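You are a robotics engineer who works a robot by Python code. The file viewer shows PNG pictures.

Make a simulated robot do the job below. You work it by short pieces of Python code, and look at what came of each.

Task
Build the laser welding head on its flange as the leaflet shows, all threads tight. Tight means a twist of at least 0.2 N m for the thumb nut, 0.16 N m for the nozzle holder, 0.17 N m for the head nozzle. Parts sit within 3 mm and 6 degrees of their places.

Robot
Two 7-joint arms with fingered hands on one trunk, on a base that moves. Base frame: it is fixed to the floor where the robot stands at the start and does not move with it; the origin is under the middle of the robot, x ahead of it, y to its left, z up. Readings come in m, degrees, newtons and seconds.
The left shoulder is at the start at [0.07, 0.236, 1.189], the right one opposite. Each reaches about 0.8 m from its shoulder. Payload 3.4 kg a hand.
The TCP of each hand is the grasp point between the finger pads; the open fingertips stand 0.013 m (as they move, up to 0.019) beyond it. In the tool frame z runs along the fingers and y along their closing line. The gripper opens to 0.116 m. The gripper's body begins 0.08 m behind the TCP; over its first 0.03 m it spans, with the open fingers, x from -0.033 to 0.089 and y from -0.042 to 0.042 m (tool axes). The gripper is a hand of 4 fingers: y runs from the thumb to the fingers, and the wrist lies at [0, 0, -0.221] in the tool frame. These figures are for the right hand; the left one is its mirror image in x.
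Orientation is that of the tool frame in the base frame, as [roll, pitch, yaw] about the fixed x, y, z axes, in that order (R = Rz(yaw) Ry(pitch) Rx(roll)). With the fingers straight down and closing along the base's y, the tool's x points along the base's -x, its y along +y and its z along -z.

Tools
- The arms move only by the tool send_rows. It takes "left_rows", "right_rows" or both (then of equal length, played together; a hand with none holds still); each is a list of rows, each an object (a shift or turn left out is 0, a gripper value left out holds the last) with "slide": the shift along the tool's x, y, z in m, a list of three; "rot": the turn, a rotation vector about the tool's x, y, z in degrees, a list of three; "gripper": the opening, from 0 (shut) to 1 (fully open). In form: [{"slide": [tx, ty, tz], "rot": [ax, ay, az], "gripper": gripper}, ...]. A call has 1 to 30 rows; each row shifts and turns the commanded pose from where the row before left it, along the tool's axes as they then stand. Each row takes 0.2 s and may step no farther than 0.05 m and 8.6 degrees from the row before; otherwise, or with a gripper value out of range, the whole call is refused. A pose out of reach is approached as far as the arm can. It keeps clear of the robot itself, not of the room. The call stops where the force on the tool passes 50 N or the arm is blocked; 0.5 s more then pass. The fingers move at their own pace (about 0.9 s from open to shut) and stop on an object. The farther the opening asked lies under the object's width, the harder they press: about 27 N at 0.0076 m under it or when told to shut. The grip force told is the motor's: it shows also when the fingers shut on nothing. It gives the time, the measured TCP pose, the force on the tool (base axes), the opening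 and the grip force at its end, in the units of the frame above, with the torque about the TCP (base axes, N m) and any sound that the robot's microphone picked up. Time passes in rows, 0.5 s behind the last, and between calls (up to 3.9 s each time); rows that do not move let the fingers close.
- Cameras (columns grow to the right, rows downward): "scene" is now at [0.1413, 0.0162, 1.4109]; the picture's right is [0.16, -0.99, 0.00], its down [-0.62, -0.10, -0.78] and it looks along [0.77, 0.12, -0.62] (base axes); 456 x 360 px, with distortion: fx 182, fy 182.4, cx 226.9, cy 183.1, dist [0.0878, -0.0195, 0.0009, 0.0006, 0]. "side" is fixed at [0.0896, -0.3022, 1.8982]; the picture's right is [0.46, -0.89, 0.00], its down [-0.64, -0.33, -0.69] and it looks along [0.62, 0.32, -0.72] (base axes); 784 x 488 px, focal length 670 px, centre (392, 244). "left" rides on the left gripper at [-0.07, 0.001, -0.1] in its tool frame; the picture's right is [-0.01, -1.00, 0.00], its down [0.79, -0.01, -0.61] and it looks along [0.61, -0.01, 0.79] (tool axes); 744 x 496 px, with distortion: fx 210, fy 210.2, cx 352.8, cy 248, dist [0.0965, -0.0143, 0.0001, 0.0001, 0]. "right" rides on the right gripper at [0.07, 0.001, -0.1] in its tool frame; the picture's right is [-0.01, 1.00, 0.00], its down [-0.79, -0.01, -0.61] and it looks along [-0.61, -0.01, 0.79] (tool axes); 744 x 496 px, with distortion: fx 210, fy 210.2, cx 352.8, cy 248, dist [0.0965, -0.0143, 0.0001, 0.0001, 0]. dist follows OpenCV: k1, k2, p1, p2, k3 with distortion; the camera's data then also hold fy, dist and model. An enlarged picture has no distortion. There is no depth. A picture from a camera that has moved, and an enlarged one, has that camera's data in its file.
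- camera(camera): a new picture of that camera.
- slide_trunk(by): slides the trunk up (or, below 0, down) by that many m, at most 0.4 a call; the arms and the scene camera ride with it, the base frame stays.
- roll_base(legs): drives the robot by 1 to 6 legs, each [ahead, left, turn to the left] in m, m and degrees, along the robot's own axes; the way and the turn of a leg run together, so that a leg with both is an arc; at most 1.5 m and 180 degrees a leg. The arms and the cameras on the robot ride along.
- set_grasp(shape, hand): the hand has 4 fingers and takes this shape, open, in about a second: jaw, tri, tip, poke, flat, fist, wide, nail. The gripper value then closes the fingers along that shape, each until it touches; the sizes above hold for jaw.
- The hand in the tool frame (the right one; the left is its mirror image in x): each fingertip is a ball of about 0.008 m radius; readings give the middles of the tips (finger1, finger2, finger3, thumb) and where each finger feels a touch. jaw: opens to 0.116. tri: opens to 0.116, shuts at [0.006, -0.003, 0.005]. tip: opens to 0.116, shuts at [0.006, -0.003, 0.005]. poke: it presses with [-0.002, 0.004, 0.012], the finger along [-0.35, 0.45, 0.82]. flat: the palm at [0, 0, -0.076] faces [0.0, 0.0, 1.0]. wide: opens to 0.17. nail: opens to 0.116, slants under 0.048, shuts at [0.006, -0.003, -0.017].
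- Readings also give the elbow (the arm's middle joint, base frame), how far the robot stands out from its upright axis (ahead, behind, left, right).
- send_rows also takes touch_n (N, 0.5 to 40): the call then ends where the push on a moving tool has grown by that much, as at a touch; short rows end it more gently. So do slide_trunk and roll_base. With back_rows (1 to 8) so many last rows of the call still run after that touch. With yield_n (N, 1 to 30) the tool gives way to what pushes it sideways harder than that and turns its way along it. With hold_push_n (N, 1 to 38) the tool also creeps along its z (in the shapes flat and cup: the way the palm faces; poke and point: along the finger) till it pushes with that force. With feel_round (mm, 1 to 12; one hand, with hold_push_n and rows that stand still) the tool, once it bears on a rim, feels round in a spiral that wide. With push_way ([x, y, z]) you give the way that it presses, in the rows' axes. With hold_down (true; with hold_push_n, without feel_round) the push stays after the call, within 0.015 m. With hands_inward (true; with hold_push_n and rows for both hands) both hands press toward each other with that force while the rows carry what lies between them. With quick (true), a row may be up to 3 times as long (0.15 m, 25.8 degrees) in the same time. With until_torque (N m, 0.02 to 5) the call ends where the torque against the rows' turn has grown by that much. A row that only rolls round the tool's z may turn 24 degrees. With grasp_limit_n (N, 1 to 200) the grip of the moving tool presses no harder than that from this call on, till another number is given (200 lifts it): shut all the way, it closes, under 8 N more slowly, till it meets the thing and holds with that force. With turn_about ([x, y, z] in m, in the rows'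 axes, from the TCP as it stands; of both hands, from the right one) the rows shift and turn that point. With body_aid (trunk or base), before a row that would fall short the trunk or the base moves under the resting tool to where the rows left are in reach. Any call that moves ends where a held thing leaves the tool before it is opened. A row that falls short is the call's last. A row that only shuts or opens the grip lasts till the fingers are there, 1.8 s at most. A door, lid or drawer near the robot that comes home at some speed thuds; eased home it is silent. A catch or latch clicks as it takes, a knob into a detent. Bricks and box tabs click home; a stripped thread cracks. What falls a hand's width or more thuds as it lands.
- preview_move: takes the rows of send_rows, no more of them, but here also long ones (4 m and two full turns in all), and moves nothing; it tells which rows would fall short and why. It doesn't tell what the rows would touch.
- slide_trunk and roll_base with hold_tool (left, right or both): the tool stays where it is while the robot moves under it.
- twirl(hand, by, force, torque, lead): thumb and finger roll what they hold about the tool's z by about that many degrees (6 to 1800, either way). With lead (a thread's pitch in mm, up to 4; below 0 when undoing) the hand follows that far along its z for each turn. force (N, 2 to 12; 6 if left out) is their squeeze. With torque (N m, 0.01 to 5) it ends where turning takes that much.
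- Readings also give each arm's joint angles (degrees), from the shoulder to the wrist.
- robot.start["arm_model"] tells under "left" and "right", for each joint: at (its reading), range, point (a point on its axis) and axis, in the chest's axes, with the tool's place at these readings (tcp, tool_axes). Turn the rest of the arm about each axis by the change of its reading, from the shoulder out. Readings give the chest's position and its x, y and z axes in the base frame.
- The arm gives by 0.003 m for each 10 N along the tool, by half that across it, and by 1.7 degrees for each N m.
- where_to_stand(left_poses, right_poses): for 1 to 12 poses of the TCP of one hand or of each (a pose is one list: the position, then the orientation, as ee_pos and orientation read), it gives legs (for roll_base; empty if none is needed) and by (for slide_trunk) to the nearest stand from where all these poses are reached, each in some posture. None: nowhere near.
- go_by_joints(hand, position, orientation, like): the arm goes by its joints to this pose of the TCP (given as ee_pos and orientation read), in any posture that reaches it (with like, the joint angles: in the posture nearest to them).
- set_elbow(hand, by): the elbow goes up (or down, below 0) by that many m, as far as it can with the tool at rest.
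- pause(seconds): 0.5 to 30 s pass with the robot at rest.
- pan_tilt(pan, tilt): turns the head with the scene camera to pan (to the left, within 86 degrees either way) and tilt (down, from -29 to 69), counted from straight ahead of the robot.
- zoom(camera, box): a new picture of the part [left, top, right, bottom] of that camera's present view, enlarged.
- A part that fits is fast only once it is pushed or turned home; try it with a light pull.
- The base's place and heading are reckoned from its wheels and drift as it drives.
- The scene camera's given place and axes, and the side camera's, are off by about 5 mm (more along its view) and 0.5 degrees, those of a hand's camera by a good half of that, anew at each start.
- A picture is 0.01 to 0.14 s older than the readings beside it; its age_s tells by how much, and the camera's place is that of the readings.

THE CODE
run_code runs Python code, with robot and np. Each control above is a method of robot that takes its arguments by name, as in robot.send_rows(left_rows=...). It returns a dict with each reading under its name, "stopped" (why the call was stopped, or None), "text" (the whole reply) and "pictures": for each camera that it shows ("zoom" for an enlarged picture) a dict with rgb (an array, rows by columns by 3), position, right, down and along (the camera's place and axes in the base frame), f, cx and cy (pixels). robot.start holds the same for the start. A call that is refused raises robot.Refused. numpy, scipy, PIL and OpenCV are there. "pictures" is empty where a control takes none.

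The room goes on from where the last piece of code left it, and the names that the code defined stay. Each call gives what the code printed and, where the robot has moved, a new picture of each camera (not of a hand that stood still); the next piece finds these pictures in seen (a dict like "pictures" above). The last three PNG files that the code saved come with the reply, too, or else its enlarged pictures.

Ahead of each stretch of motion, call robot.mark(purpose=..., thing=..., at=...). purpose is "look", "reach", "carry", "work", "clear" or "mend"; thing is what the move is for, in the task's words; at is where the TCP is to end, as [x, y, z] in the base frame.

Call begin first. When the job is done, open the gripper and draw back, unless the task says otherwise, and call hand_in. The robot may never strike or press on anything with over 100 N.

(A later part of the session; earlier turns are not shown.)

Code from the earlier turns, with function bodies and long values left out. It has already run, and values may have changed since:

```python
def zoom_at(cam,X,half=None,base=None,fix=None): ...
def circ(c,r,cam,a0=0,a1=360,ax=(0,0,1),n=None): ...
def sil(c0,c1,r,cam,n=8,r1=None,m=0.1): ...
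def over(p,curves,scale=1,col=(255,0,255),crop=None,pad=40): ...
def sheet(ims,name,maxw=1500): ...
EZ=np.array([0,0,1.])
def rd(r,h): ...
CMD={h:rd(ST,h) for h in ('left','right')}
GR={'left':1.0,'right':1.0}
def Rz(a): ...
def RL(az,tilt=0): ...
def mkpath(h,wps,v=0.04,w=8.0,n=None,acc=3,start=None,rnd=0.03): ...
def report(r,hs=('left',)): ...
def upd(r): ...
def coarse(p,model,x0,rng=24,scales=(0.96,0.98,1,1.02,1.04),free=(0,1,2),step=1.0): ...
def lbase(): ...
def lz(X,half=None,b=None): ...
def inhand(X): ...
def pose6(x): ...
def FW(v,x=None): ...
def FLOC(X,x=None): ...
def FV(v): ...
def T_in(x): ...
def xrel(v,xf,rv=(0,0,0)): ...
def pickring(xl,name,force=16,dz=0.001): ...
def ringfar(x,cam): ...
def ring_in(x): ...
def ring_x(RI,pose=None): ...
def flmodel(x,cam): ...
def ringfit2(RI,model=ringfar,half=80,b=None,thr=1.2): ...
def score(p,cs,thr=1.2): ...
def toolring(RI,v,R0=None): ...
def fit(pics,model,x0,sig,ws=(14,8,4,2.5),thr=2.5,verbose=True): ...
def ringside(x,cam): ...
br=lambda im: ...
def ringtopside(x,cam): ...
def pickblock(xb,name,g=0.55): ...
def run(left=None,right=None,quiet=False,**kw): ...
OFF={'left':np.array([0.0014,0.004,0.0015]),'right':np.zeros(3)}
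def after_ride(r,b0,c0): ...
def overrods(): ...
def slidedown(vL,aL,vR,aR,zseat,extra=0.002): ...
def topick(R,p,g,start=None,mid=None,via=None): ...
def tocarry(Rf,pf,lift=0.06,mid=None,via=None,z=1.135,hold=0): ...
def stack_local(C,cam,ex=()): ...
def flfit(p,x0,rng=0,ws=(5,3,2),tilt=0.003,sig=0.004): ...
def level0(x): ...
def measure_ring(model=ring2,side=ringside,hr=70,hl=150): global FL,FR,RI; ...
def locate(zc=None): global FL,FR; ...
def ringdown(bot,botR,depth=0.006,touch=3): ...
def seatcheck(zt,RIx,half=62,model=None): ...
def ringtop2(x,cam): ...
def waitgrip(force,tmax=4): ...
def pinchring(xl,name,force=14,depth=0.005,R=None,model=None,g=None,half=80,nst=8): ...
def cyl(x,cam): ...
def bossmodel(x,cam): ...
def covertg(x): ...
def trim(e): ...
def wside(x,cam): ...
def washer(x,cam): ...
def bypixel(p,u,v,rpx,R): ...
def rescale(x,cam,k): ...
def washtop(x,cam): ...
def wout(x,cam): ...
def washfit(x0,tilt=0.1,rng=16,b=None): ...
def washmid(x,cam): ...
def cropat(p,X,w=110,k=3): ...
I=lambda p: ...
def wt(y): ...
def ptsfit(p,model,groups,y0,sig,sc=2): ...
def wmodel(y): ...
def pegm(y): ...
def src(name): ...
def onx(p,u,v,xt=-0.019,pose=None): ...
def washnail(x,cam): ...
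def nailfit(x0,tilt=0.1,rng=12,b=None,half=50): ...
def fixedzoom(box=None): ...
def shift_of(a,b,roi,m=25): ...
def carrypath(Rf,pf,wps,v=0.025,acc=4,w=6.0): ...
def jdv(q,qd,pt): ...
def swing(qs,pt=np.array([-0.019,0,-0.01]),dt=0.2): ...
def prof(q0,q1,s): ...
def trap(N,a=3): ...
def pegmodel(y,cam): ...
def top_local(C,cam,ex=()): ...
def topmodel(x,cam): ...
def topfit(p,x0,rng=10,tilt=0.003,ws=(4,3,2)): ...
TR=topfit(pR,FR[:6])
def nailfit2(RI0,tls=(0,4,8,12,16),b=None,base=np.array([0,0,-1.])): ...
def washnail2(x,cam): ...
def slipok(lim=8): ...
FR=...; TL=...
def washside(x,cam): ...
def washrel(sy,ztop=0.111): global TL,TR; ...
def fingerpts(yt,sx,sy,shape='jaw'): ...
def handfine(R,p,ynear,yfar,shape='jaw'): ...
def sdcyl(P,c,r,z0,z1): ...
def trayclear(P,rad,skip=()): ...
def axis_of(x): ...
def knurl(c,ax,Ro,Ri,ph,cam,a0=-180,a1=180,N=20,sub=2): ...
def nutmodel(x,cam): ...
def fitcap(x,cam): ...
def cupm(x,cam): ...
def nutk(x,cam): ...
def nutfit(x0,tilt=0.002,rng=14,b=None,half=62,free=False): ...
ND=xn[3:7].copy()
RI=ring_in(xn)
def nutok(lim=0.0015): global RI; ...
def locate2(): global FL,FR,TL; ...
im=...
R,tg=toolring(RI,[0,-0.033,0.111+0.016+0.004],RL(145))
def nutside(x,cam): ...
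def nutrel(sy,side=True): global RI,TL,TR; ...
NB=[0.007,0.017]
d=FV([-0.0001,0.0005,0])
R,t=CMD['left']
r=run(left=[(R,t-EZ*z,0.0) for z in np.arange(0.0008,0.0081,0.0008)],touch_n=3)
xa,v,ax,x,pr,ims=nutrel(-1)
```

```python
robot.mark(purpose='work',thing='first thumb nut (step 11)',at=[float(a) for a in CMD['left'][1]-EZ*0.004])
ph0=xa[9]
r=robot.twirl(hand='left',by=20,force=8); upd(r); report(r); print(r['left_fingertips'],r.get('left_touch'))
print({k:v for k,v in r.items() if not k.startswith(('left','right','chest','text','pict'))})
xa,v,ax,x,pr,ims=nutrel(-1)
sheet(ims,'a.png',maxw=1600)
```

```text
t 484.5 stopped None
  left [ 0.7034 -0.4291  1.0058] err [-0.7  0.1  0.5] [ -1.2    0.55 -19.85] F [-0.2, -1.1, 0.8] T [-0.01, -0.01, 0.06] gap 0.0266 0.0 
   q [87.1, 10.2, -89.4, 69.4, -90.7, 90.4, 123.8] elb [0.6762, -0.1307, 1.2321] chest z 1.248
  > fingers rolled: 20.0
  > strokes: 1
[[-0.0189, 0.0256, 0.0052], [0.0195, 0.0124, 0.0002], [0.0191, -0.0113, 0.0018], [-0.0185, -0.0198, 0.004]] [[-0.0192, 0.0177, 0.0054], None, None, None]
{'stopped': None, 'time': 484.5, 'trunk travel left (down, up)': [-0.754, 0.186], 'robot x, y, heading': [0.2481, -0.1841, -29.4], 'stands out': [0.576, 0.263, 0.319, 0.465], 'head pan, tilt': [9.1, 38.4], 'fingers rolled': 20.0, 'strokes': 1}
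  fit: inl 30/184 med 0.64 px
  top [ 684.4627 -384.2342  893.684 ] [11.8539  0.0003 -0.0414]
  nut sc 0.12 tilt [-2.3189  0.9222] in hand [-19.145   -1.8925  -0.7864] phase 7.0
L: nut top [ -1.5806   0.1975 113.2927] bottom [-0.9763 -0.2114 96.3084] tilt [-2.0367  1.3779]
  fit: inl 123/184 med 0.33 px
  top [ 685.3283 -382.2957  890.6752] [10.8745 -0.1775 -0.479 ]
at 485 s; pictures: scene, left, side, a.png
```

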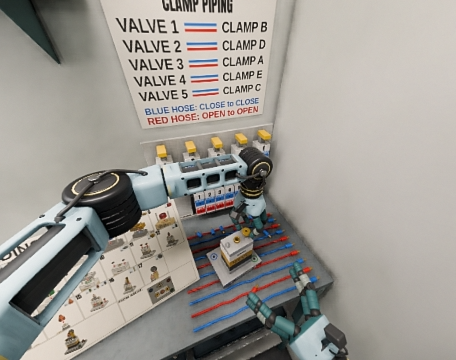

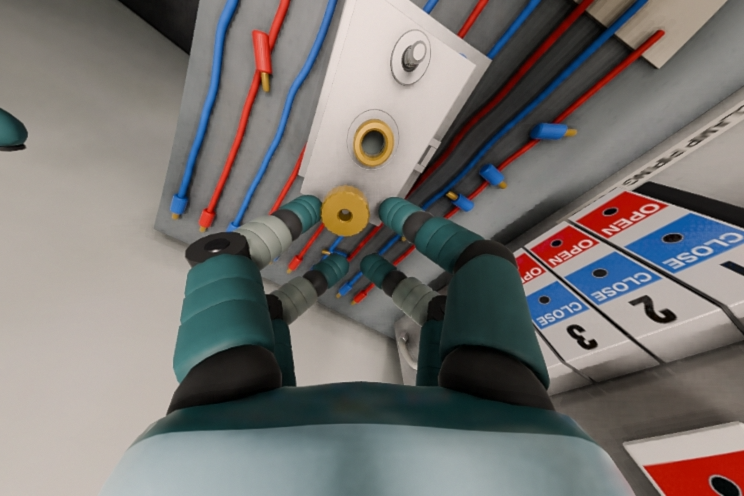

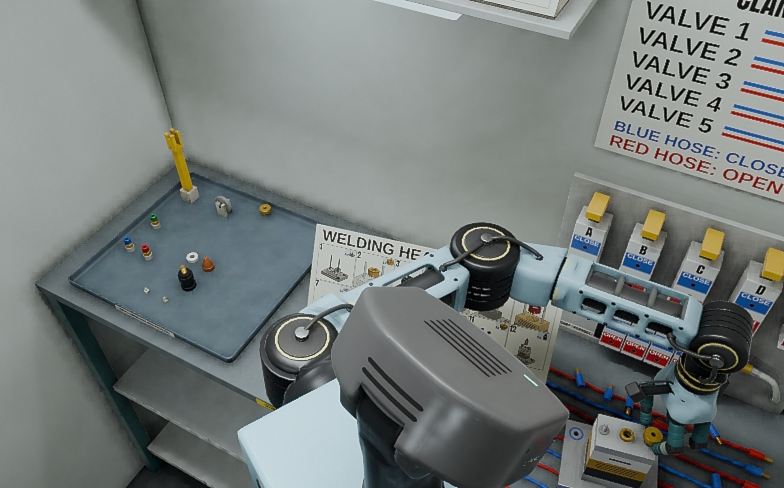

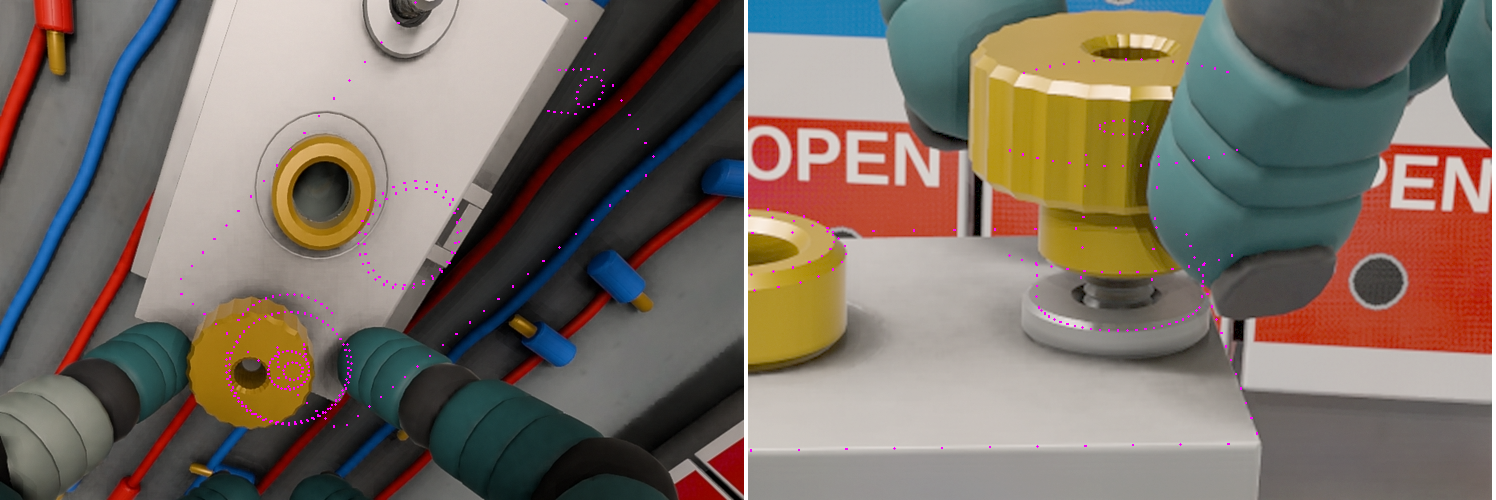

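```python
R,t=CMD['left']; CMD['left']=(R@Rz(20),t); GR['left']=0.23
BI=np.array([0.0014,0.0003,0.0027])
TL=np.array([0.6823662,-0.3838379,0.8907,np.radians(10.93),0,0])
b=lbase(); pL=lz(FW([0,-0.005,0.098],TL),half=150,b=b); TL=topfit(pL,TL,rng=14)
NK=[100,260]; xa,p=nutfit(np.r_[FW([0,-0.033,0.1177],TL),ND,0,0],tilt=0.01,b=b); print(FLOC(xa[:3],TL)*1000,'phase before',np.degrees(ph0)%15)
for rows,kw in (([{'rot':[0,0,20]}]*3,dict(turn_about=[-0.019,0,0])),([{'rot':[0,0,20],'slide':[0,0,0.0003]}]*3,dict(turn_about=[-0.019,0,0]))):
    try: print(robot.preview_move(left_rows=rows,**kw)['text'][:400])
    except Exception as e: print('ref',e)
src('torows'); src('rd')
sheet([over(pL,topmodel(TL,pL)),over(p,nutk(xa,p))],'a.png',maxw=1600)
```

```text
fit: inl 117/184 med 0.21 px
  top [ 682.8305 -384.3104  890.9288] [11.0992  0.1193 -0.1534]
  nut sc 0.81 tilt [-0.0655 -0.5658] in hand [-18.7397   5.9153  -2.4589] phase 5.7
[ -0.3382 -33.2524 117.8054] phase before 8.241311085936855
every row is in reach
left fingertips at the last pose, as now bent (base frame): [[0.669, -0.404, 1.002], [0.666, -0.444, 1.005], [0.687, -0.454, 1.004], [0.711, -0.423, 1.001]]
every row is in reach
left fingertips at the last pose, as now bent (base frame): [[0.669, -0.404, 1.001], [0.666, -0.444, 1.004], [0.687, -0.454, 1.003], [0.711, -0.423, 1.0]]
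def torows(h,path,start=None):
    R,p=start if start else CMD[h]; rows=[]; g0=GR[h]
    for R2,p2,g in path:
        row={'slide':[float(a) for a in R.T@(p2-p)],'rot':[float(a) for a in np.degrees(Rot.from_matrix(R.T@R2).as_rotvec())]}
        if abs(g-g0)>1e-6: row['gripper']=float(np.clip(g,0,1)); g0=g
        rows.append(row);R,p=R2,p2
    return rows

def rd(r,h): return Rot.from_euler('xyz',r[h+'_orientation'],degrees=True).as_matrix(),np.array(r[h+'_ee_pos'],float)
at 485 s; pictures: scene, side, a.png
```

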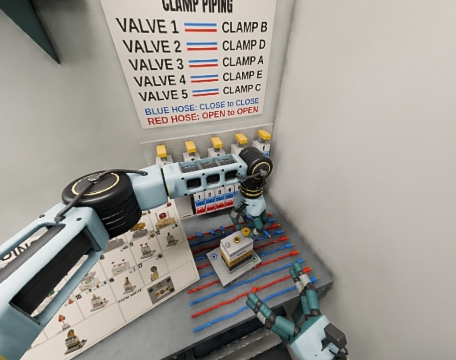

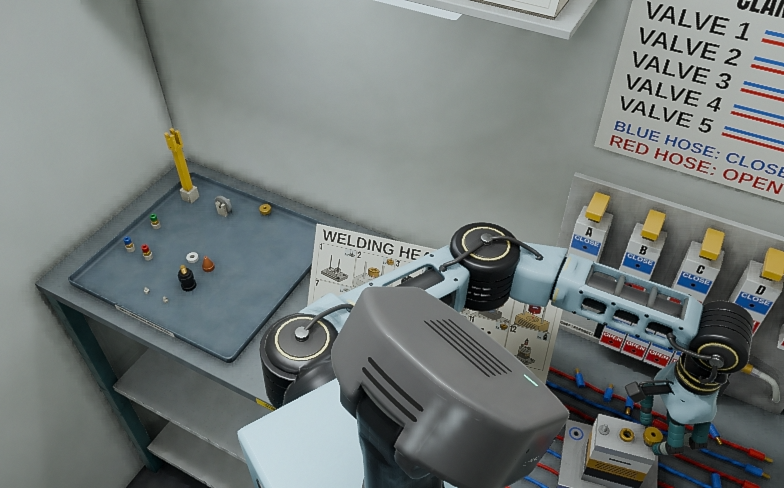

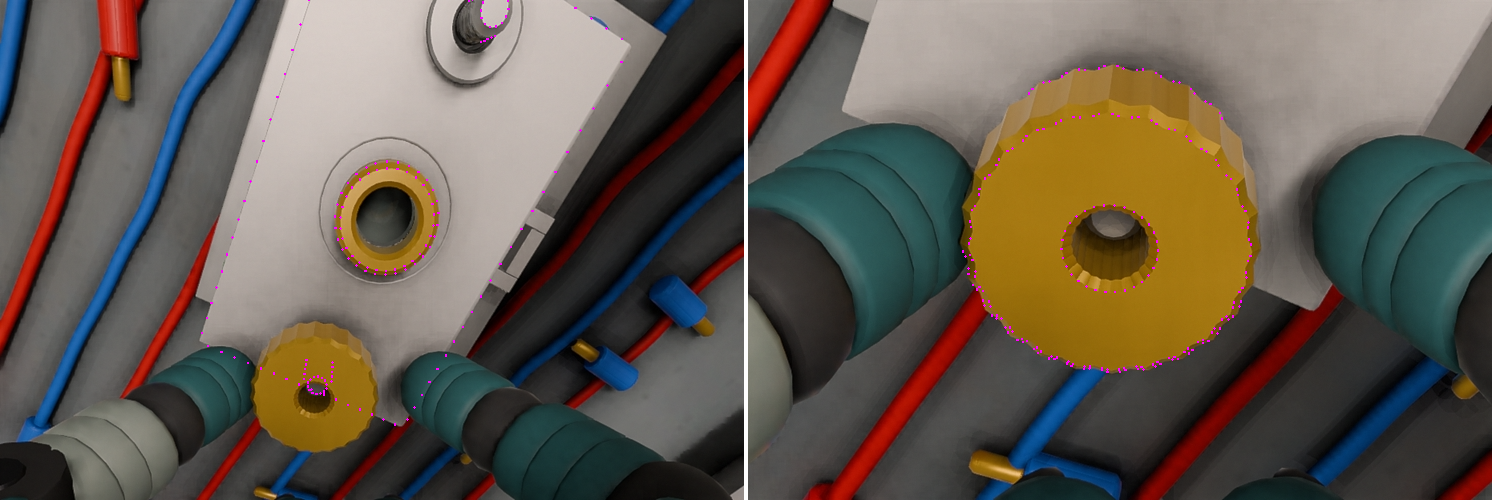

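```python
PN=np.array([-0.019,0,0.0])
def azof(R): return np.degrees(np.arctan2(-R[1,0],-R[0,0]))
def ramp(total,step,acc=2):
    s=np.sign(total); total=abs(total); n=int(np.ceil(total/step+acc)); w=np.minimum(1,np.minimum(np.arange(1,n+1),np.arange(n,0,-1))/(acc+1.)); return list(s*w*total/w.sum())
def spin(angles,pre=(),post=(),dz=0.0,P=None,quiet=False,**kw):
    """rows that roll about the pinch axis; pre/post: lists of (dz, gripper)"""
    P=PN if P is None else P; R,t=CMD['left']; rows=[]; g=GR['left']
    def still(L):
        nonlocal g
        for z,gg in L:
            row={'slide':[0,0,float(z)]}
            if gg is not None and abs(gg-g)>1e-6: row['gripper']=float(gg); g=gg
            rows.append(row)
    still(pre); tot=sum(angles)
    for a in angles: rows.append({'rot':[0,0,float(a)],'slide':[0,0,float(dz*a/tot)]} if dz else {'rot':[0,0,float(a)]})
    still(post)
    r=robot.send_rows(left_rows=rows,turn_about=[float(a) for a in P],**kw); upd(r); Rm,pm=rd(r,'left')
    Z=sum(rw.get('slide',[0,0,0])[2] for rw in rows)
    if r['stopped']:
        import re; m=re.search(r'row (\d+)',r['stopped']); k=int(m.group(1)) if m else len(rows)
        exp=sum(rw.get('rot',[0,0,0])[2] for rw in rows[:k]); M=R.T@Rm; th=np.degrees(np.arctan2(M[1,0],M[0,0])); tot=exp+((th-exp+180)%360-180)
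        Z=sum(rw.get('slide',[0,0,0])[2] for rw in rows[:k]); g=GR['left']
        for rw in rows[:k]: g=rw.get('gripper',g)
    R2=R@Rz(tot); t2=t+R@P-R2@P+R@np.array([0,0,Z])
    if kw.get('hold_push_n'): t2[2]=pm[2]-OFF['left'][2]
    CMD['left']=(R2,t2); GR['left']=g
    if not quiet or r['stopped']: report(r)
    F=np.array(r['left_force']); T=np.array(r['left_wrist_torque']); ta=T-np.cross(R2@P,F)
    print('  turned %.1f az %.1f axis torque %.3f'%(tot,azof(R2),ta[2]),r.get('left_touch')); return r,tot
NC=np.array([-0.0204,-0.0003,-0.0015])
def centre(x,az=None,g=0.27,nc=None,n=3):
    R=RL(azof(CMD['left'][0]) if az is None else az); return [(a,b_,g) for a,b_,_ in mkpath('left',[(R,x[:3]-R@(NC if nc is None else nc))],n=n)]
trim([-0.28,0.0])
r=run(left=centre(xa,g=0.25),quiet=True)
xa,p=nutfit(xa,tilt=0.003); e=inhand(xa[:3])-NC
R,t=CMD['left']; t2=t+R@e*0.8
r=run(left=[(R,t2,0.0)]*6,grasp_limit_n=9); print(r['left_fingertips'],r.get('left_touch'))
r,tot=spin(ramp(100,12),hold_push_n=2.5,until_torque=0.15)
b=lbase(); xa,p=nutfit(xa,tilt=0.003,b=b)
def nutheight(sy,z0):
    global TR
    pR=zoom_at('right',FW([0,sy*0.01,0.10],FR),half=45); TR=topfit(pR,TR,rng=6)
    pr=zoom_at('right',FW([0,sy*0.033,z0-0.010],TR),half=25)
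    x=np.r_[xrel([0,sy*0.033,z0],TR)[:3],ND,0,0]; x=coarse(pr,nutside,x,rng=36,scales=(1,),free=(1,2)); x=fit([pr],nutside,x,[0,.002,.002,0,0,0,0,0.002,0.002],ws=(3,2),thr=1.5)
    v=FLOC(x[:3],TR); print('R: nut top',v*1000); return v[2],br(over(pr,nutside(x,pr)))
zn,im=nutheight(-1,0.1175)
sheet([over(p,nutk(xa,p)),im],'a.png',maxw=1600)
```

```text
nut sc 0.80 tilt [-0.209  -0.1391] in hand [-20.4252  -0.3018  -1.3481] phase 4.8
t 487.9 stopped None
  left [ 0.7004 -0.4354  1.0057] err [ 0.3 -1.2 -1.3] [ 0.2  -0.11  0.12] F [0.0, 0.0, 0.5] T [0.01, -0.01, -0.01] gap 0.0135 8.9 
   q [87.5, 10.4, -89.8, 72.0, -92.3, 89.1, 126.3] elb [0.675, -0.1282, 1.235] chest z 1.248
  > left joints allow a turn about the tool's z of: [290.0, -40.0]
[[-0.0187, 0.0177, 0.0037], [0.019, 0.0056, 0.0045], [0.019, -0.0059, 0.0057], [-0.0199, -0.0194, 0.0043]] [[-0.019, 0.0116, 0.0037], None, None, [-0.0192, -0.013, 0.0041]]
Traceback (most recent call last):
  File "code168", line 38, in <module>
    r,tot=spin(ramp(100,12),hold_push_n=2.5,until_torque=0.15)
          ~~~~^^^^^^^^^^^^^^^^^^^^^^^^^^^^^^^^^^^^^^^^^^^^^^^^
  File "code168", line 17, in spin
    r=robot.send_rows(left_rows=rows,turn_about=[float(a) for a in P],**kw); upd(r); Rm,pm=rd(r,'left')
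Refused: row 3 steps farther than a row can; nothing moved
at 488 s; pictures: scene, left, side, 846_zoom.png
```

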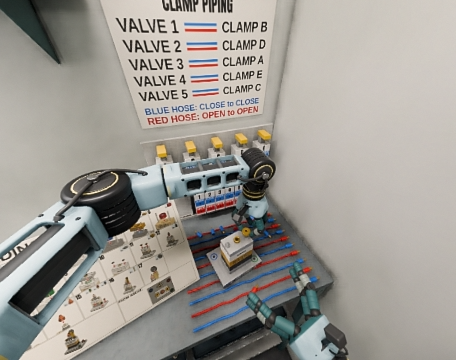

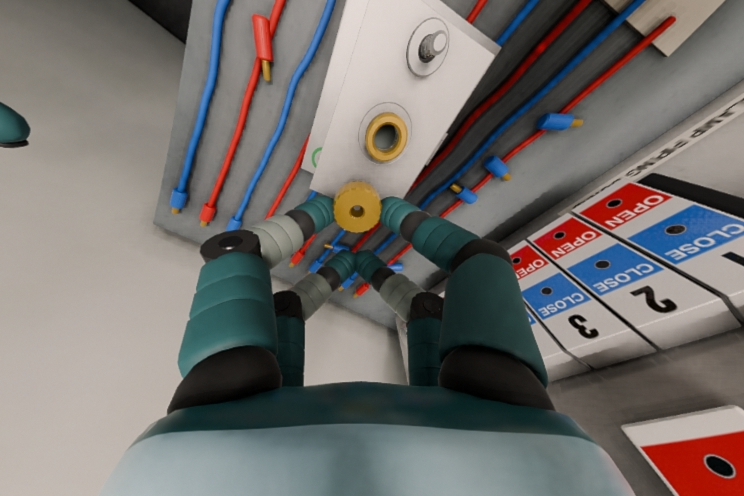

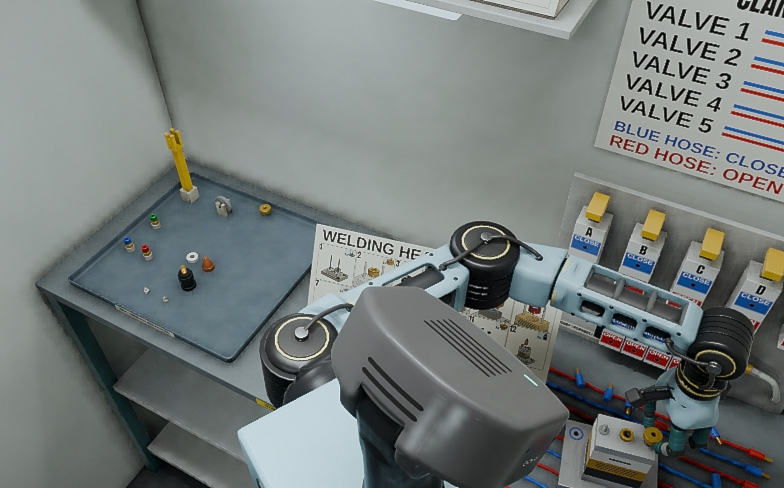

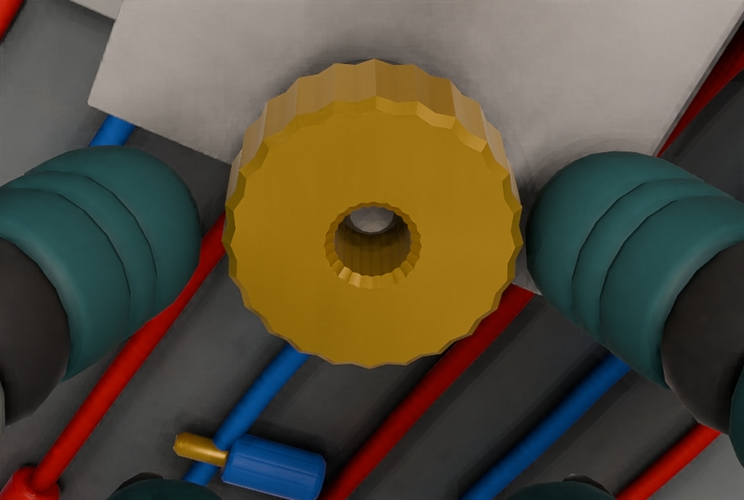

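```python
def nutheight(sy,z0):
    global TR
    pR=zoom_at('right',FW([0,sy*0.01,0.10],FR),half=45); TR=topfit(pR,TR,rng=6)
    pr=zoom_at('right',FW([0,sy*0.033,z0-0.010],TR),half=25)
    x=np.r_[xrel([0,sy*0.033,z0],TR)[:3],ND,0,0]; x=coarse(pr,nutside,x,rng=30,scales=(1,),free=(1,2)); x=fit([pr],nutside,x,[0,.002,.002,0,0,0,0,0.002,0.002],ws=(3,2),thr=1.5)
    v=FLOC(x[:3],TR); print('R: nut top',v*1000); return v[2],br(over(pr,nutside(x,pr)))
zn,im0=nutheight(-1,0.1175)
r,tot=spin(ramp(170,8.4,acc=1),hold_push_n=2.5,until_torque=0.15); print(r['left_fingertips'])
NK=[130,230]; xa,p=nutfit(np.r_[CMD['left'][1]+CMD['left'][0]@NC,ND,0,0],tilt=0.003,rng=24)
zn,im=nutheight(-1,0.117)
sheet([im0,over(p,nutk(xa,p)),im],'a.png',maxw=1600)
```

```text
fit: inl 125/184 med 0.35 px
  top [ 685.7524 -382.0811  890.458 ] [10.8948 -0.1259 -0.5732]
  fit: inl 50/78 med 0.52 px
R: nut top [ -0.0587 -33.3099 117.586 ]
t 492.9 stopped None
  left [ 0.6747 -0.4045  1.0056] err [-1.1  0.7 -0.3] [-0.14 -0.14 -0.08] F [-2.3, 4.1, 2.7] T [-0.04, -0.01, 0.04] gap 0.0135 9.1 
   q [88.0, 17.2, -91.2, 85.6, -91.9, 88.0, -37.1] elb [0.6846, -0.0998, 1.2369] chest z 1.2475
  > left joints allow a turn about the tool's z of: [130.0, -210.0]
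  turned 170.0 az -45.0 axis torque 0.016 [[-0.0184, 0.0128, 0.0035], None, None, [-0.0178, -0.0124, 0.0038]]
[[-0.0187, 0.0177, 0.0037], [0.019, 0.0056, 0.0045], [0.019, -0.0059, 0.0057], [-0.0177, -0.0181, 0.0039]]
  nut sc 0.80 tilt [0.0219 0.0732] in hand [-19.0973   0.0023  -2.866 ] phase 1.4
  fit: inl 83/184 med 0.37 px
  top [ 684.7876 -383.1238  890.0308] [11.1105 -0.2215 -0.1786]
  fit: inl 44/78 med 0.44 px
R: nut top [ -0.0901 -33.4589 117.015 ]
at 493 s; pictures: scene, left, side, a.png
```

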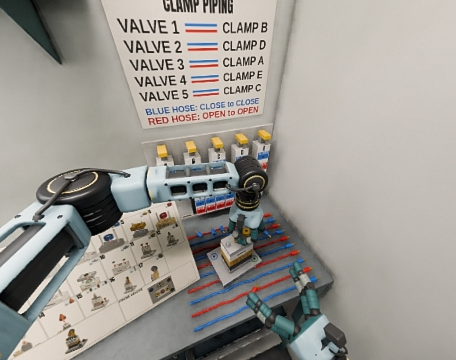

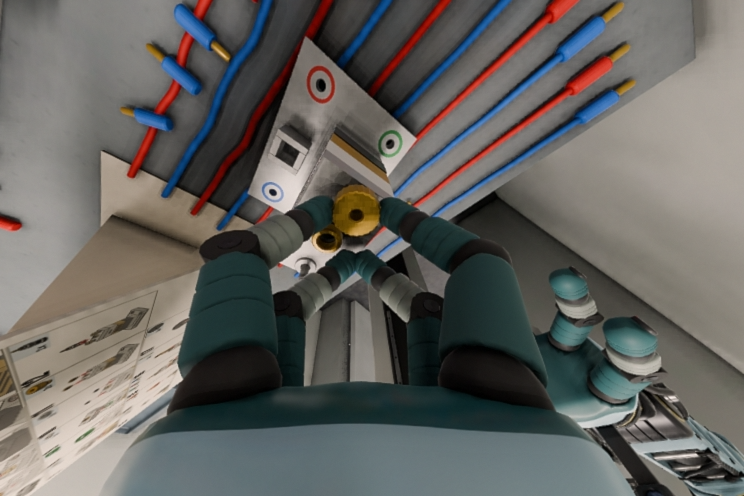

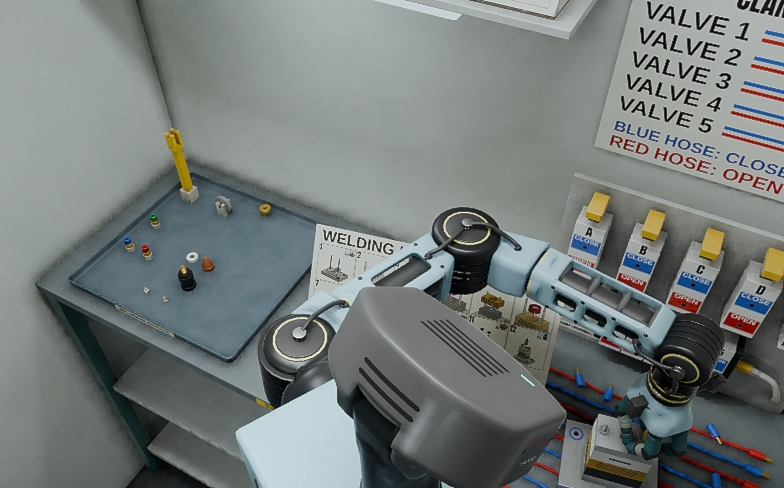

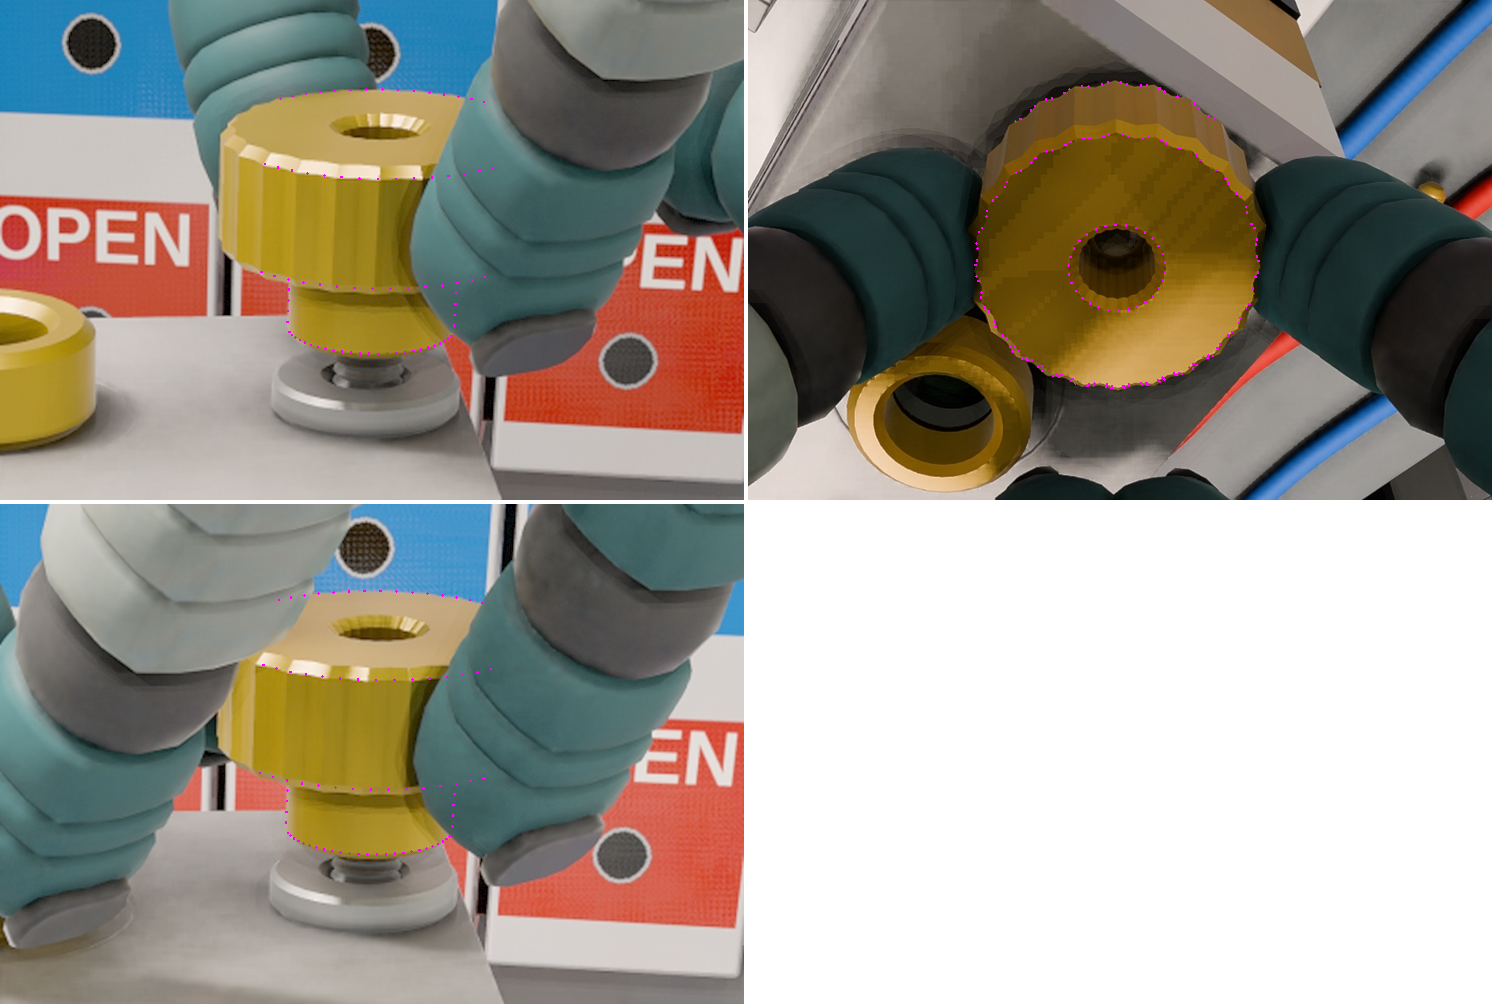

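```python
R,t=CMD['left']; r=run(left=[(R,t+R@np.array([0.0012,0,-0.0011]),0.0)],quiet=True)
PN=np.array([-0.0196,-0.0001,0.0])
r,tot=spin(ramp(108,13,acc=1),quick=True,until_torque=0.12)
def back(total,g=0.28,up=0.004,force=9,step=23):
    return spin(ramp(-total,step,acc=2),pre=[(0,g),(-up,None)],post=[(0,None),(up,None)],quick=True)
def regrip(x,nc,force=9,n=4):
    e=inhand(x[:3])-nc; R,t=CMD['left']; t2=t+R@e*0.8; print('  regrip shift',e*1000)
    return run(left=[(R,t2,GR['left'])]*(1 if np.linalg.norm(e)>0.0012 else 0)+[(R,t2,0.0)]*n,grasp_limit_n=force,quiet=True)
def nutnow(z=-0.002,rng=24): return nutfit(np.r_[CMD['left'][1]+CMD['left'][0]@np.array([-0.02,0,z]),ND,0,0],tilt=0.003,rng=rng)
r,tot=back(310)
NK=[100,260]; xa,p=nutnow(); zn,im=nutheight(-1,0.1167)
sheet([over(p,nutk(xa,p)),im],'a.png',maxw=1600)
```

```text
t 496.1 stopped None
  left [ 0.7056 -0.411   1.0053] err [-0.6 -1.5 -1.7] [-0.13 -0.18  0.12] F [-0.1, 0.7, 0.4] T [0.06, -0.01, 0.02] gap 0.0116 9.4 
   q [88.3, 16.1, -91.3, 78.7, -91.5, 87.9, -150.8] elb [0.6856, -0.106, 1.2402] chest z 1.2473
  > left joints allow a turn about the tool's z of: [20.0, -320.0]
  turned 108.0 az -153.0 axis torque 0.033 [[-0.0187, 0.0124, 0.0036], None, None, [-0.017, -0.0139, 0.0038]]
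t 501.4 stopped None
  left [ 0.7066 -0.4271  1.0045] err [-0.1 -1.1 -2.5] [ 0.35  0.07 -0.28] F [-1.3, -0.1, 0.2] T [-0.03, -0.01, 0.0] gap 0.0318 0.0 
   q [87.7, 12.2, -90.1, 73.2, -92.0, 89.0, 157.2] elb [0.6781, -0.1221, 1.2344] chest z 1.2456
  > left joints allow a turn about the tool's z of: [330.0, -10.0]
  turned -310.0 az 157.0 axis torque -0.012 None
  nut sc 0.82 tilt [-0.0601  0.0992] in hand [-19.9834  -0.4673  -2.7231] phase 2.3
  fit: inl 118/184 med 0.37 px
  top [ 685.544  -382.5245  890.688 ] [11.042  -0.0447 -0.4174]
  fit: inl 63/78 med 0.37 px
R: nut top [ -0.0863 -33.4381 116.5905]
at 501 s; pictures: scene, left, side, a.png
```

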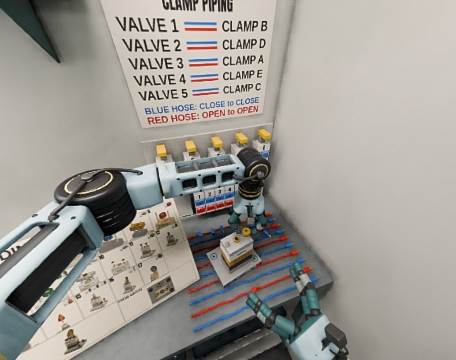

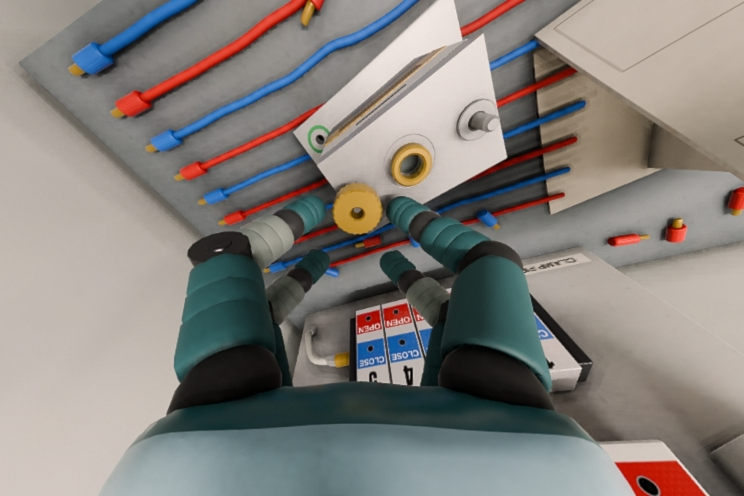

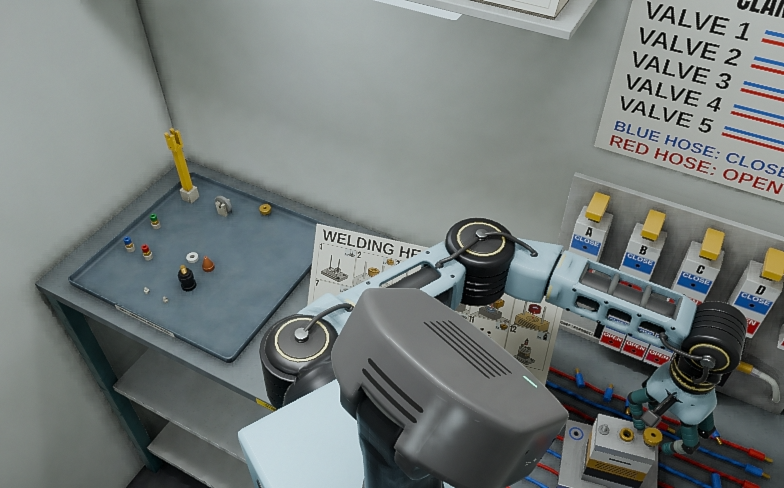

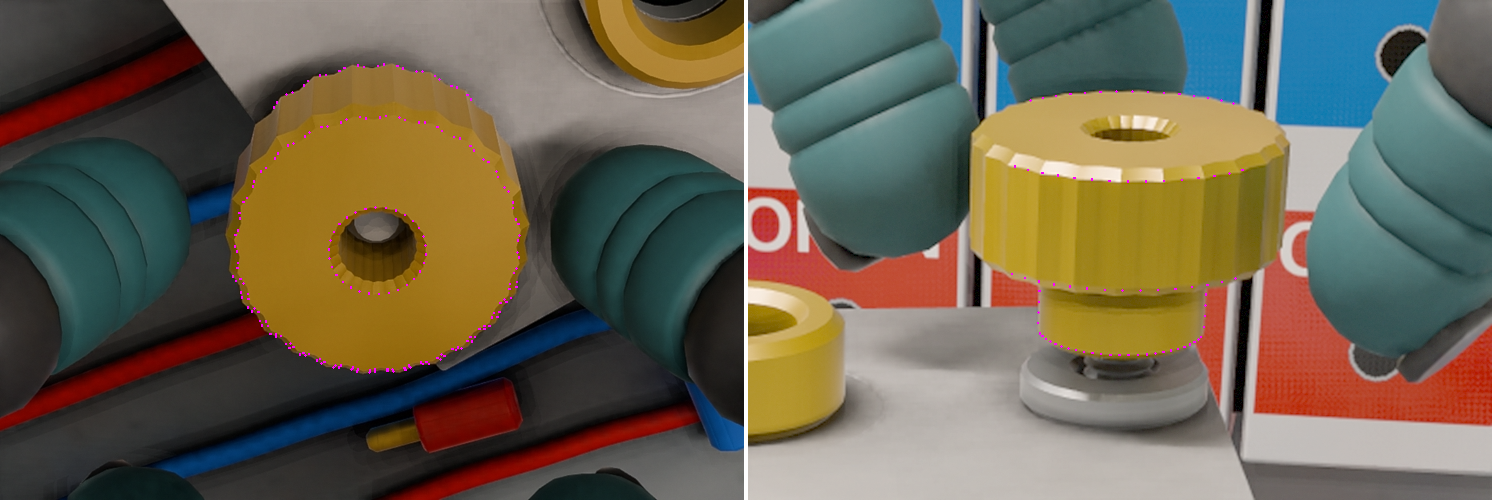

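```python
ims=[]
for k in range(2):
    r=regrip(xa,np.array([-0.0201,-0.0002,min(0.1156-zn,0.0003)])); print('  grip',r['left_gripper_force'],r.get('left_touch'))
    r,tot=spin(ramp(310,13.5,acc=2),quick=True,until_torque=0.12)
    if r['stopped']: break
    r,tot=back(310)
    xa,p=nutnow(); zn,im=nutheight(-1,zn-0.001); ims=[over(p,nutk(xa,p)),im]
    if r['stopped']: break
if not ims: zn,im=nutheight(-1,zn-0.001); ims=[im]
sheet(ims,'a.png',maxw=1600)
```

```text
regrip shift [ 0.1166 -0.2673 -1.7326]
  grip 8.7 [[-0.0175, 0.0134, 0.0044], None, None, [-0.0195, -0.013, 0.0048]]
t 508.8 stopped None
  left [ 0.7063 -0.4102  1.0052] err [-0.1 -0.9 -3.2] [ 0.32 -0.4   0.02] F [-0.7, 2.1, -0.4] T [0.05, -0.02, 0.0] gap 0.0152 8.7 
   q [88.6, 16.0, -91.2, 78.4, -91.3, 88.3, -151.2] elb [0.6877, -0.1066, 1.2367] chest z 1.2456
  > left joints allow a turn about the tool's z of: [20.0, -320.0]
  turned 310.0 az -153.0 axis torque 0.043 [[-0.0189, 0.0122, 0.0039], None, None, [-0.0195, -0.0134, 0.0036]]
t 513.9 stopped None
  left [ 0.7072 -0.4282  1.0066] err [ 0.3 -2.3 -1.8] [ 0.   -0.   -0.08] F [0.0, 0.4, 0.9] T [0.01, -0.01, 0.0] gap 0.0322 0.1 
   q [88.5, 12.2, -90.6, 73.1, -91.3, 88.7, 157.4] elb [0.6766, -0.1243, 1.2375] chest z 1.2436
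  > left joints allow a turn about the tool's z of: [320.0, -10.0]
  turned -310.0 az 157.0 axis torque 0.007 None
  nut sc 0.84 tilt [0.0798 0.0352] in hand [-20.9762  -0.883   -0.1794] phase 12.0
  fit: inl 130/184 med 0.35 px
  top [ 685.7146 -382.4889  890.7026] [10.9863 -0.0234 -0.5297]
  fit: inl 59/78 med 0.50 px
R: nut top [ -0.0748 -33.3929 115.7473]
  regrip shift [-0.8762 -0.683  -0.0321]
  grip 8.7 [[-0.0191, 0.0115, 0.0043], None, None, [-0.0198, -0.0131, 0.0044]]
t 522.0 stopped None
  left [ 0.7064 -0.4105  1.007 ] err [ 0.5 -2.  -1.5] [ 0.36 -0.04 -0.18] F [1.1, -1.0, 0.7] T [0.02, -0.07, 0.03] gap 0.0138 8.9 
   q [88.3, 16.0, -90.9, 78.6, -91.4, 88.6, -151.1] elb [0.6826, -0.1047, 1.2384] chest z 1.2474
  > left joints allow a turn about the tool's z of: [20.0, -320.0]
  turned 310.0 az -153.0 axis torque 0.003 [[-0.0182, 0.011, 0.0042], None, None, [-0.0181, -0.0129, 0.0042]]
t 527.8 stopped None
  left [ 0.7056 -0.4271  1.0083] err [-0.8 -2.  -0.2] [ 0.32 -0.03 -0.28] F [-0.6, 0.4, 0.2] T [0.02, 0.01, 0.02] gap 0.0325 0.1 
   q [89.8, 12.2, -92.1, 73.3, -89.7, 88.0, 157.3] elb [0.6781, -0.1256, 1.2422] chest z 1.2428
  > left joints allow a turn about the tool's z of: [330.0, -10.0]
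  turned -310.0 az 157.0 axis torque 0.023 None
  nut sc 0.81 tilt [-0.0318  0.1309] in hand [-19.8002  -0.6151   1.4784] phase 9.3
  fit: inl 133/184 med 0.39 px
  top [ 685.6736 -382.5552  890.7477] [10.9434 -0.0445 -0.5832]
  fit: inl 61/78 med 0.34 px
R: nut top [ -0.0702 -33.3698 114.873 ]
at 528 s; pictures: scene, side, a.png
```

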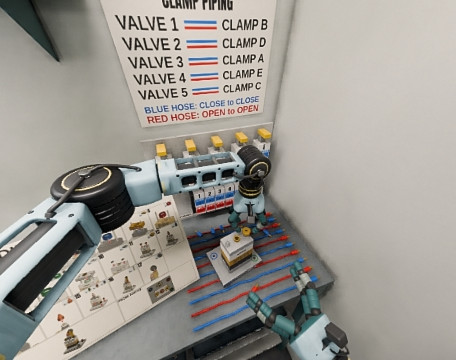

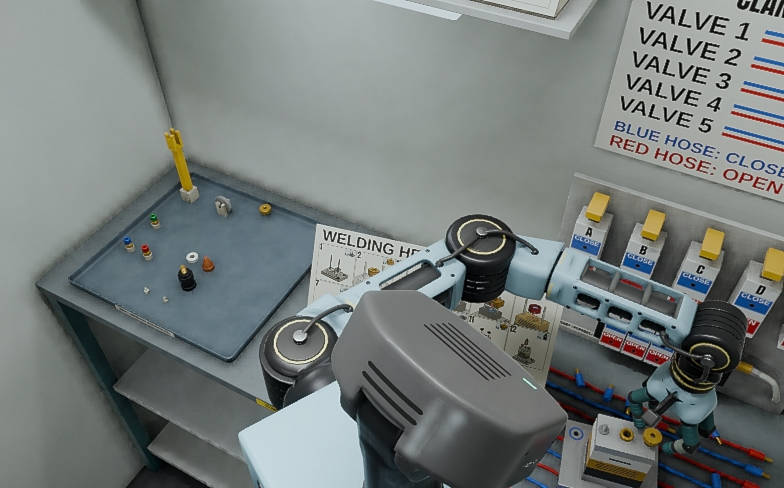

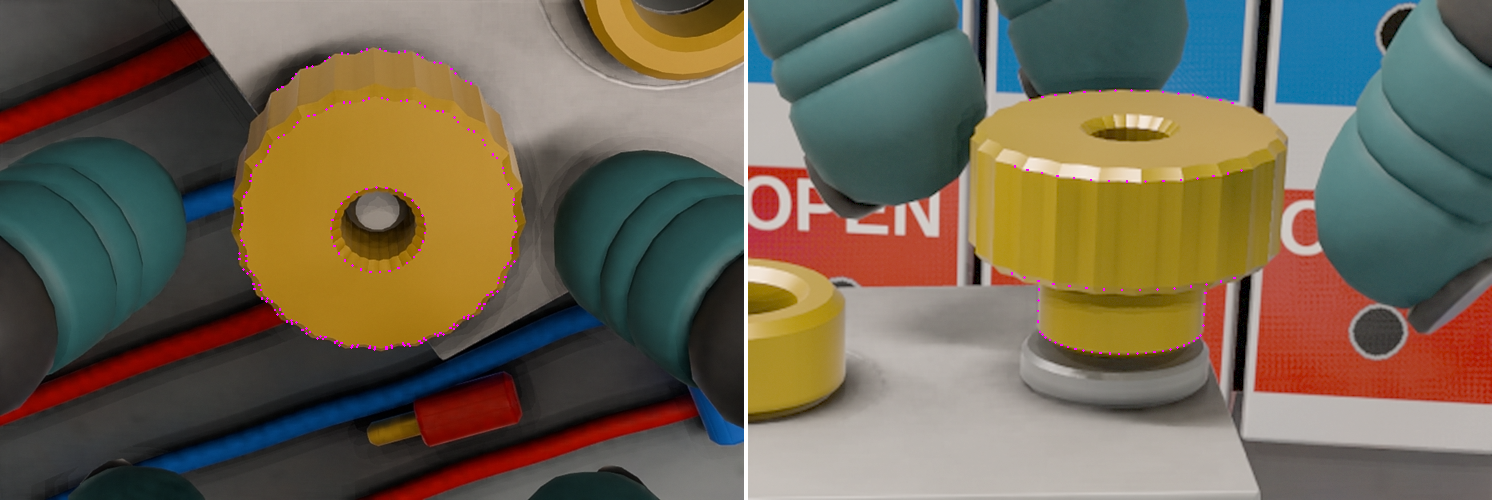

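```python
r=regrip(xa,np.array([-0.0201,-0.0002,0.0003])); print('  grip',r['left_gripper_force'],r.get('left_touch'))
r,tot=spin(ramp(310,13.5,acc=2),quick=True,until_torque=0.12)
if not r['stopped']:
    r,tot=back(310)
    xa,p=nutnow(z=0.001); zn,im=nutheight(-1,zn-0.0009); ims=[over(p,nutk(xa,p)),im]
else: zn,im=nutheight(-1,zn-0.0007); ims=[im]
sheet(ims,'a.png',maxw=1600)
```

```text
regrip shift [ 0.2998 -0.4151  1.1784]
  grip 9.5 [[-0.0185, 0.0117, 0.0036], None, None, [-0.0198, -0.0125, 0.0045]]
t 535.6 stopped None
  left [ 0.7053 -0.4105  1.0056] err [-1.  -2.2 -1.9] [ 0.13 -0.04 -0.18] F [2.2, -1.5, -0.4] T [0.01, -0.01, 0.07] gap 0.0145 8.9 
   q [89.1, 16.2, -91.4, 78.8, -90.6, 88.2, -151.2] elb [0.6862, -0.1064, 1.2359] chest z 1.2426
  > left joints allow a turn about the tool's z of: [20.0, -320.0]
  turned 310.0 az -153.0 axis torque 0.024 [[-0.0189, 0.0119, 0.0031], None, None, [-0.0188, -0.0129, 0.0038]]
t 540.9 stopped None
  left [ 0.7063 -0.427   1.0056] err [-0.5 -2.1 -1.9] [ 0.09 -0.04 -0.38] F [-0.8, 0.7, -0.5] T [-0.02, -0.02, -0.01] gap 0.0321 0.0 
   q [89.3, 12.4, -92.2, 73.5, -90.1, 87.7, 157.2] elb [0.6783, -0.1202, 1.2442] chest z 1.2459
  > left joints allow a turn about the tool's z of: [320.0, -10.0]
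  turned -310.0 az 157.0 axis torque -0.004 None
  nut sc 0.80 tilt [-0.0063  0.1469] in hand [-19.7396   0.4128   0.4873] phase 12.0
  fit: inl 128/184 med 0.36 px
  top [ 685.7818 -382.5246  890.7443] [10.9689 -0.0468 -0.5672]
  fit: inl 62/78 med 0.36 px
R: nut top [ -0.0786 -33.409  114.0378]
at 541 s; pictures: scene, side, a.png
```

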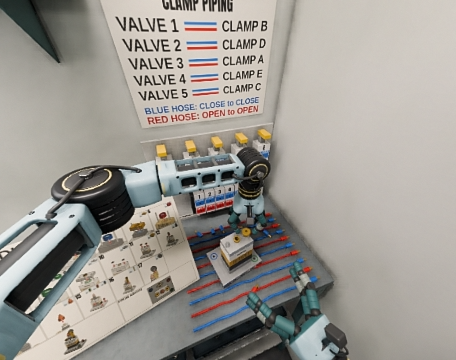

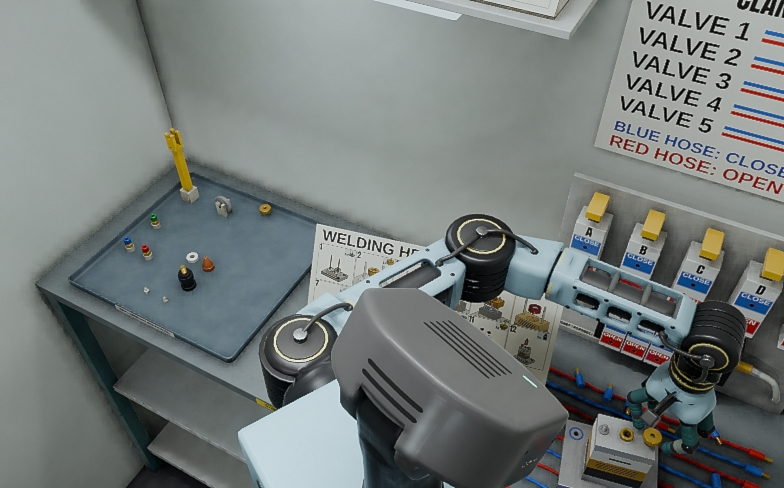

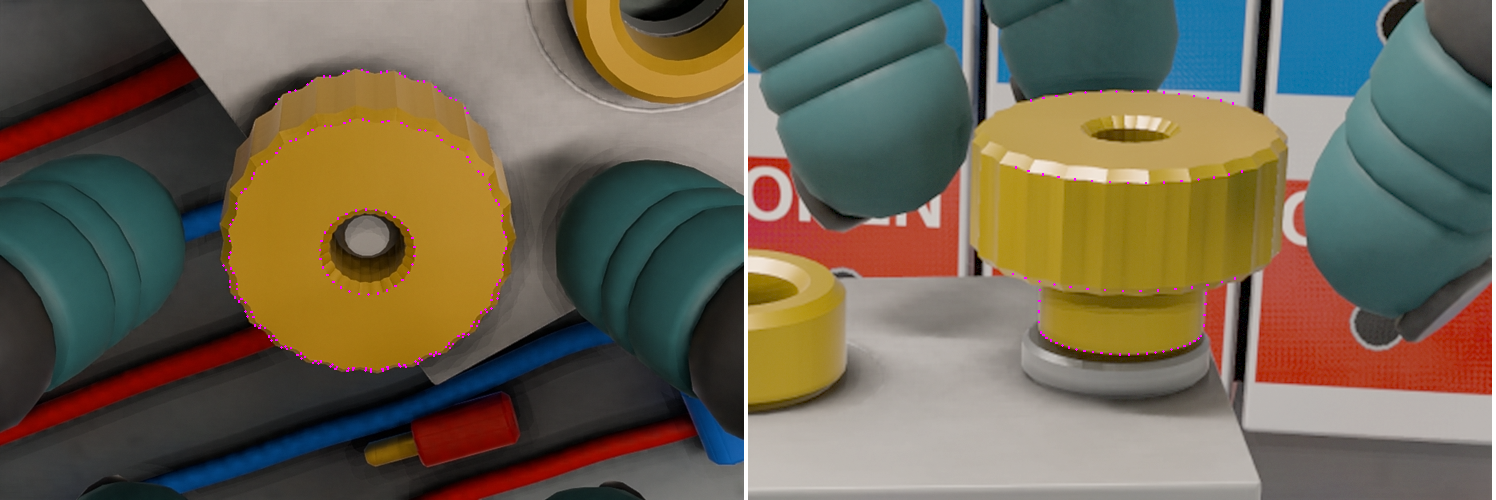

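```python
r=regrip(xa,np.array([-0.0201,-0.0002,-0.0015]),force=18,n=6); print('  grip',r['left_gripper_force'],r.get('left_touch'),r['left_fingertips'])
r,tot=spin(ramp(195,8,acc=1),until_torque=0.12)
def axtorque(n=1.0):
    r=robot.pause(seconds=n); upd(r); F=np.array(r['left_force']); T=np.array(r['left_wrist_torque']); ta=T-np.cross(CMD['left'][0]@PN,F); print('  F',F,'T',T,'axis %.3f'%ta[2]); return ta[2]
zn,im=nutheight(-1,zn-0.0005); NK=[130,230]; xa,p=nutnow()
sheet([over(p,nutk(xa,p)),im],'a.png',maxw=1600)
```

```text
regrip shift [0.3604 0.6128 1.9873]
  grip 18.2 [[-0.0187, 0.0133, 0.0047], None, None, [-0.0192, -0.013, 0.0047]] [[-0.0185, 0.0176, 0.0039], [0.0185, 0.0049, 0.0041], [0.0189, -0.0051, 0.0029], [-0.0176, -0.0178, 0.0041]]
t 548.5 stopped None
  left [ 0.6732 -0.4066  1.0041] err [-0.3 -1.1 -1.8] [-0.03  0.28 -0.08] F [-0.5, 2.3, -0.1] T [0.02, 0.03, 0.02] gap 0.0136 18.1 
   q [88.9, 16.9, -92.1, 85.7, -90.8, 87.4, -29.9] elb [0.6857, -0.1019, 1.2409] chest z 1.2454
  > left joints allow a turn about the tool's z of: [140.0, -200.0]
  turned 195.0 az -38.0 axis torque -0.009 [[-0.0177, 0.0126, 0.0045], None, None, [-0.0192, -0.0123, 0.0037]]
  fit: inl 80/184 med 0.49 px
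  top [ 685.6207 -382.7853  890.7491] [10.9045 -0.1486 -0.5304]
  fit: inl 54/78 med 0.22 px
R: nut top [ -0.0725 -33.375  113.5132]
  nut sc 0.74 tilt [-0.1291  0.1015] in hand [-19.5927   0.0225  -1.1444] phase 4.5
at 548 s; pictures: scene, left, side, a.png
```

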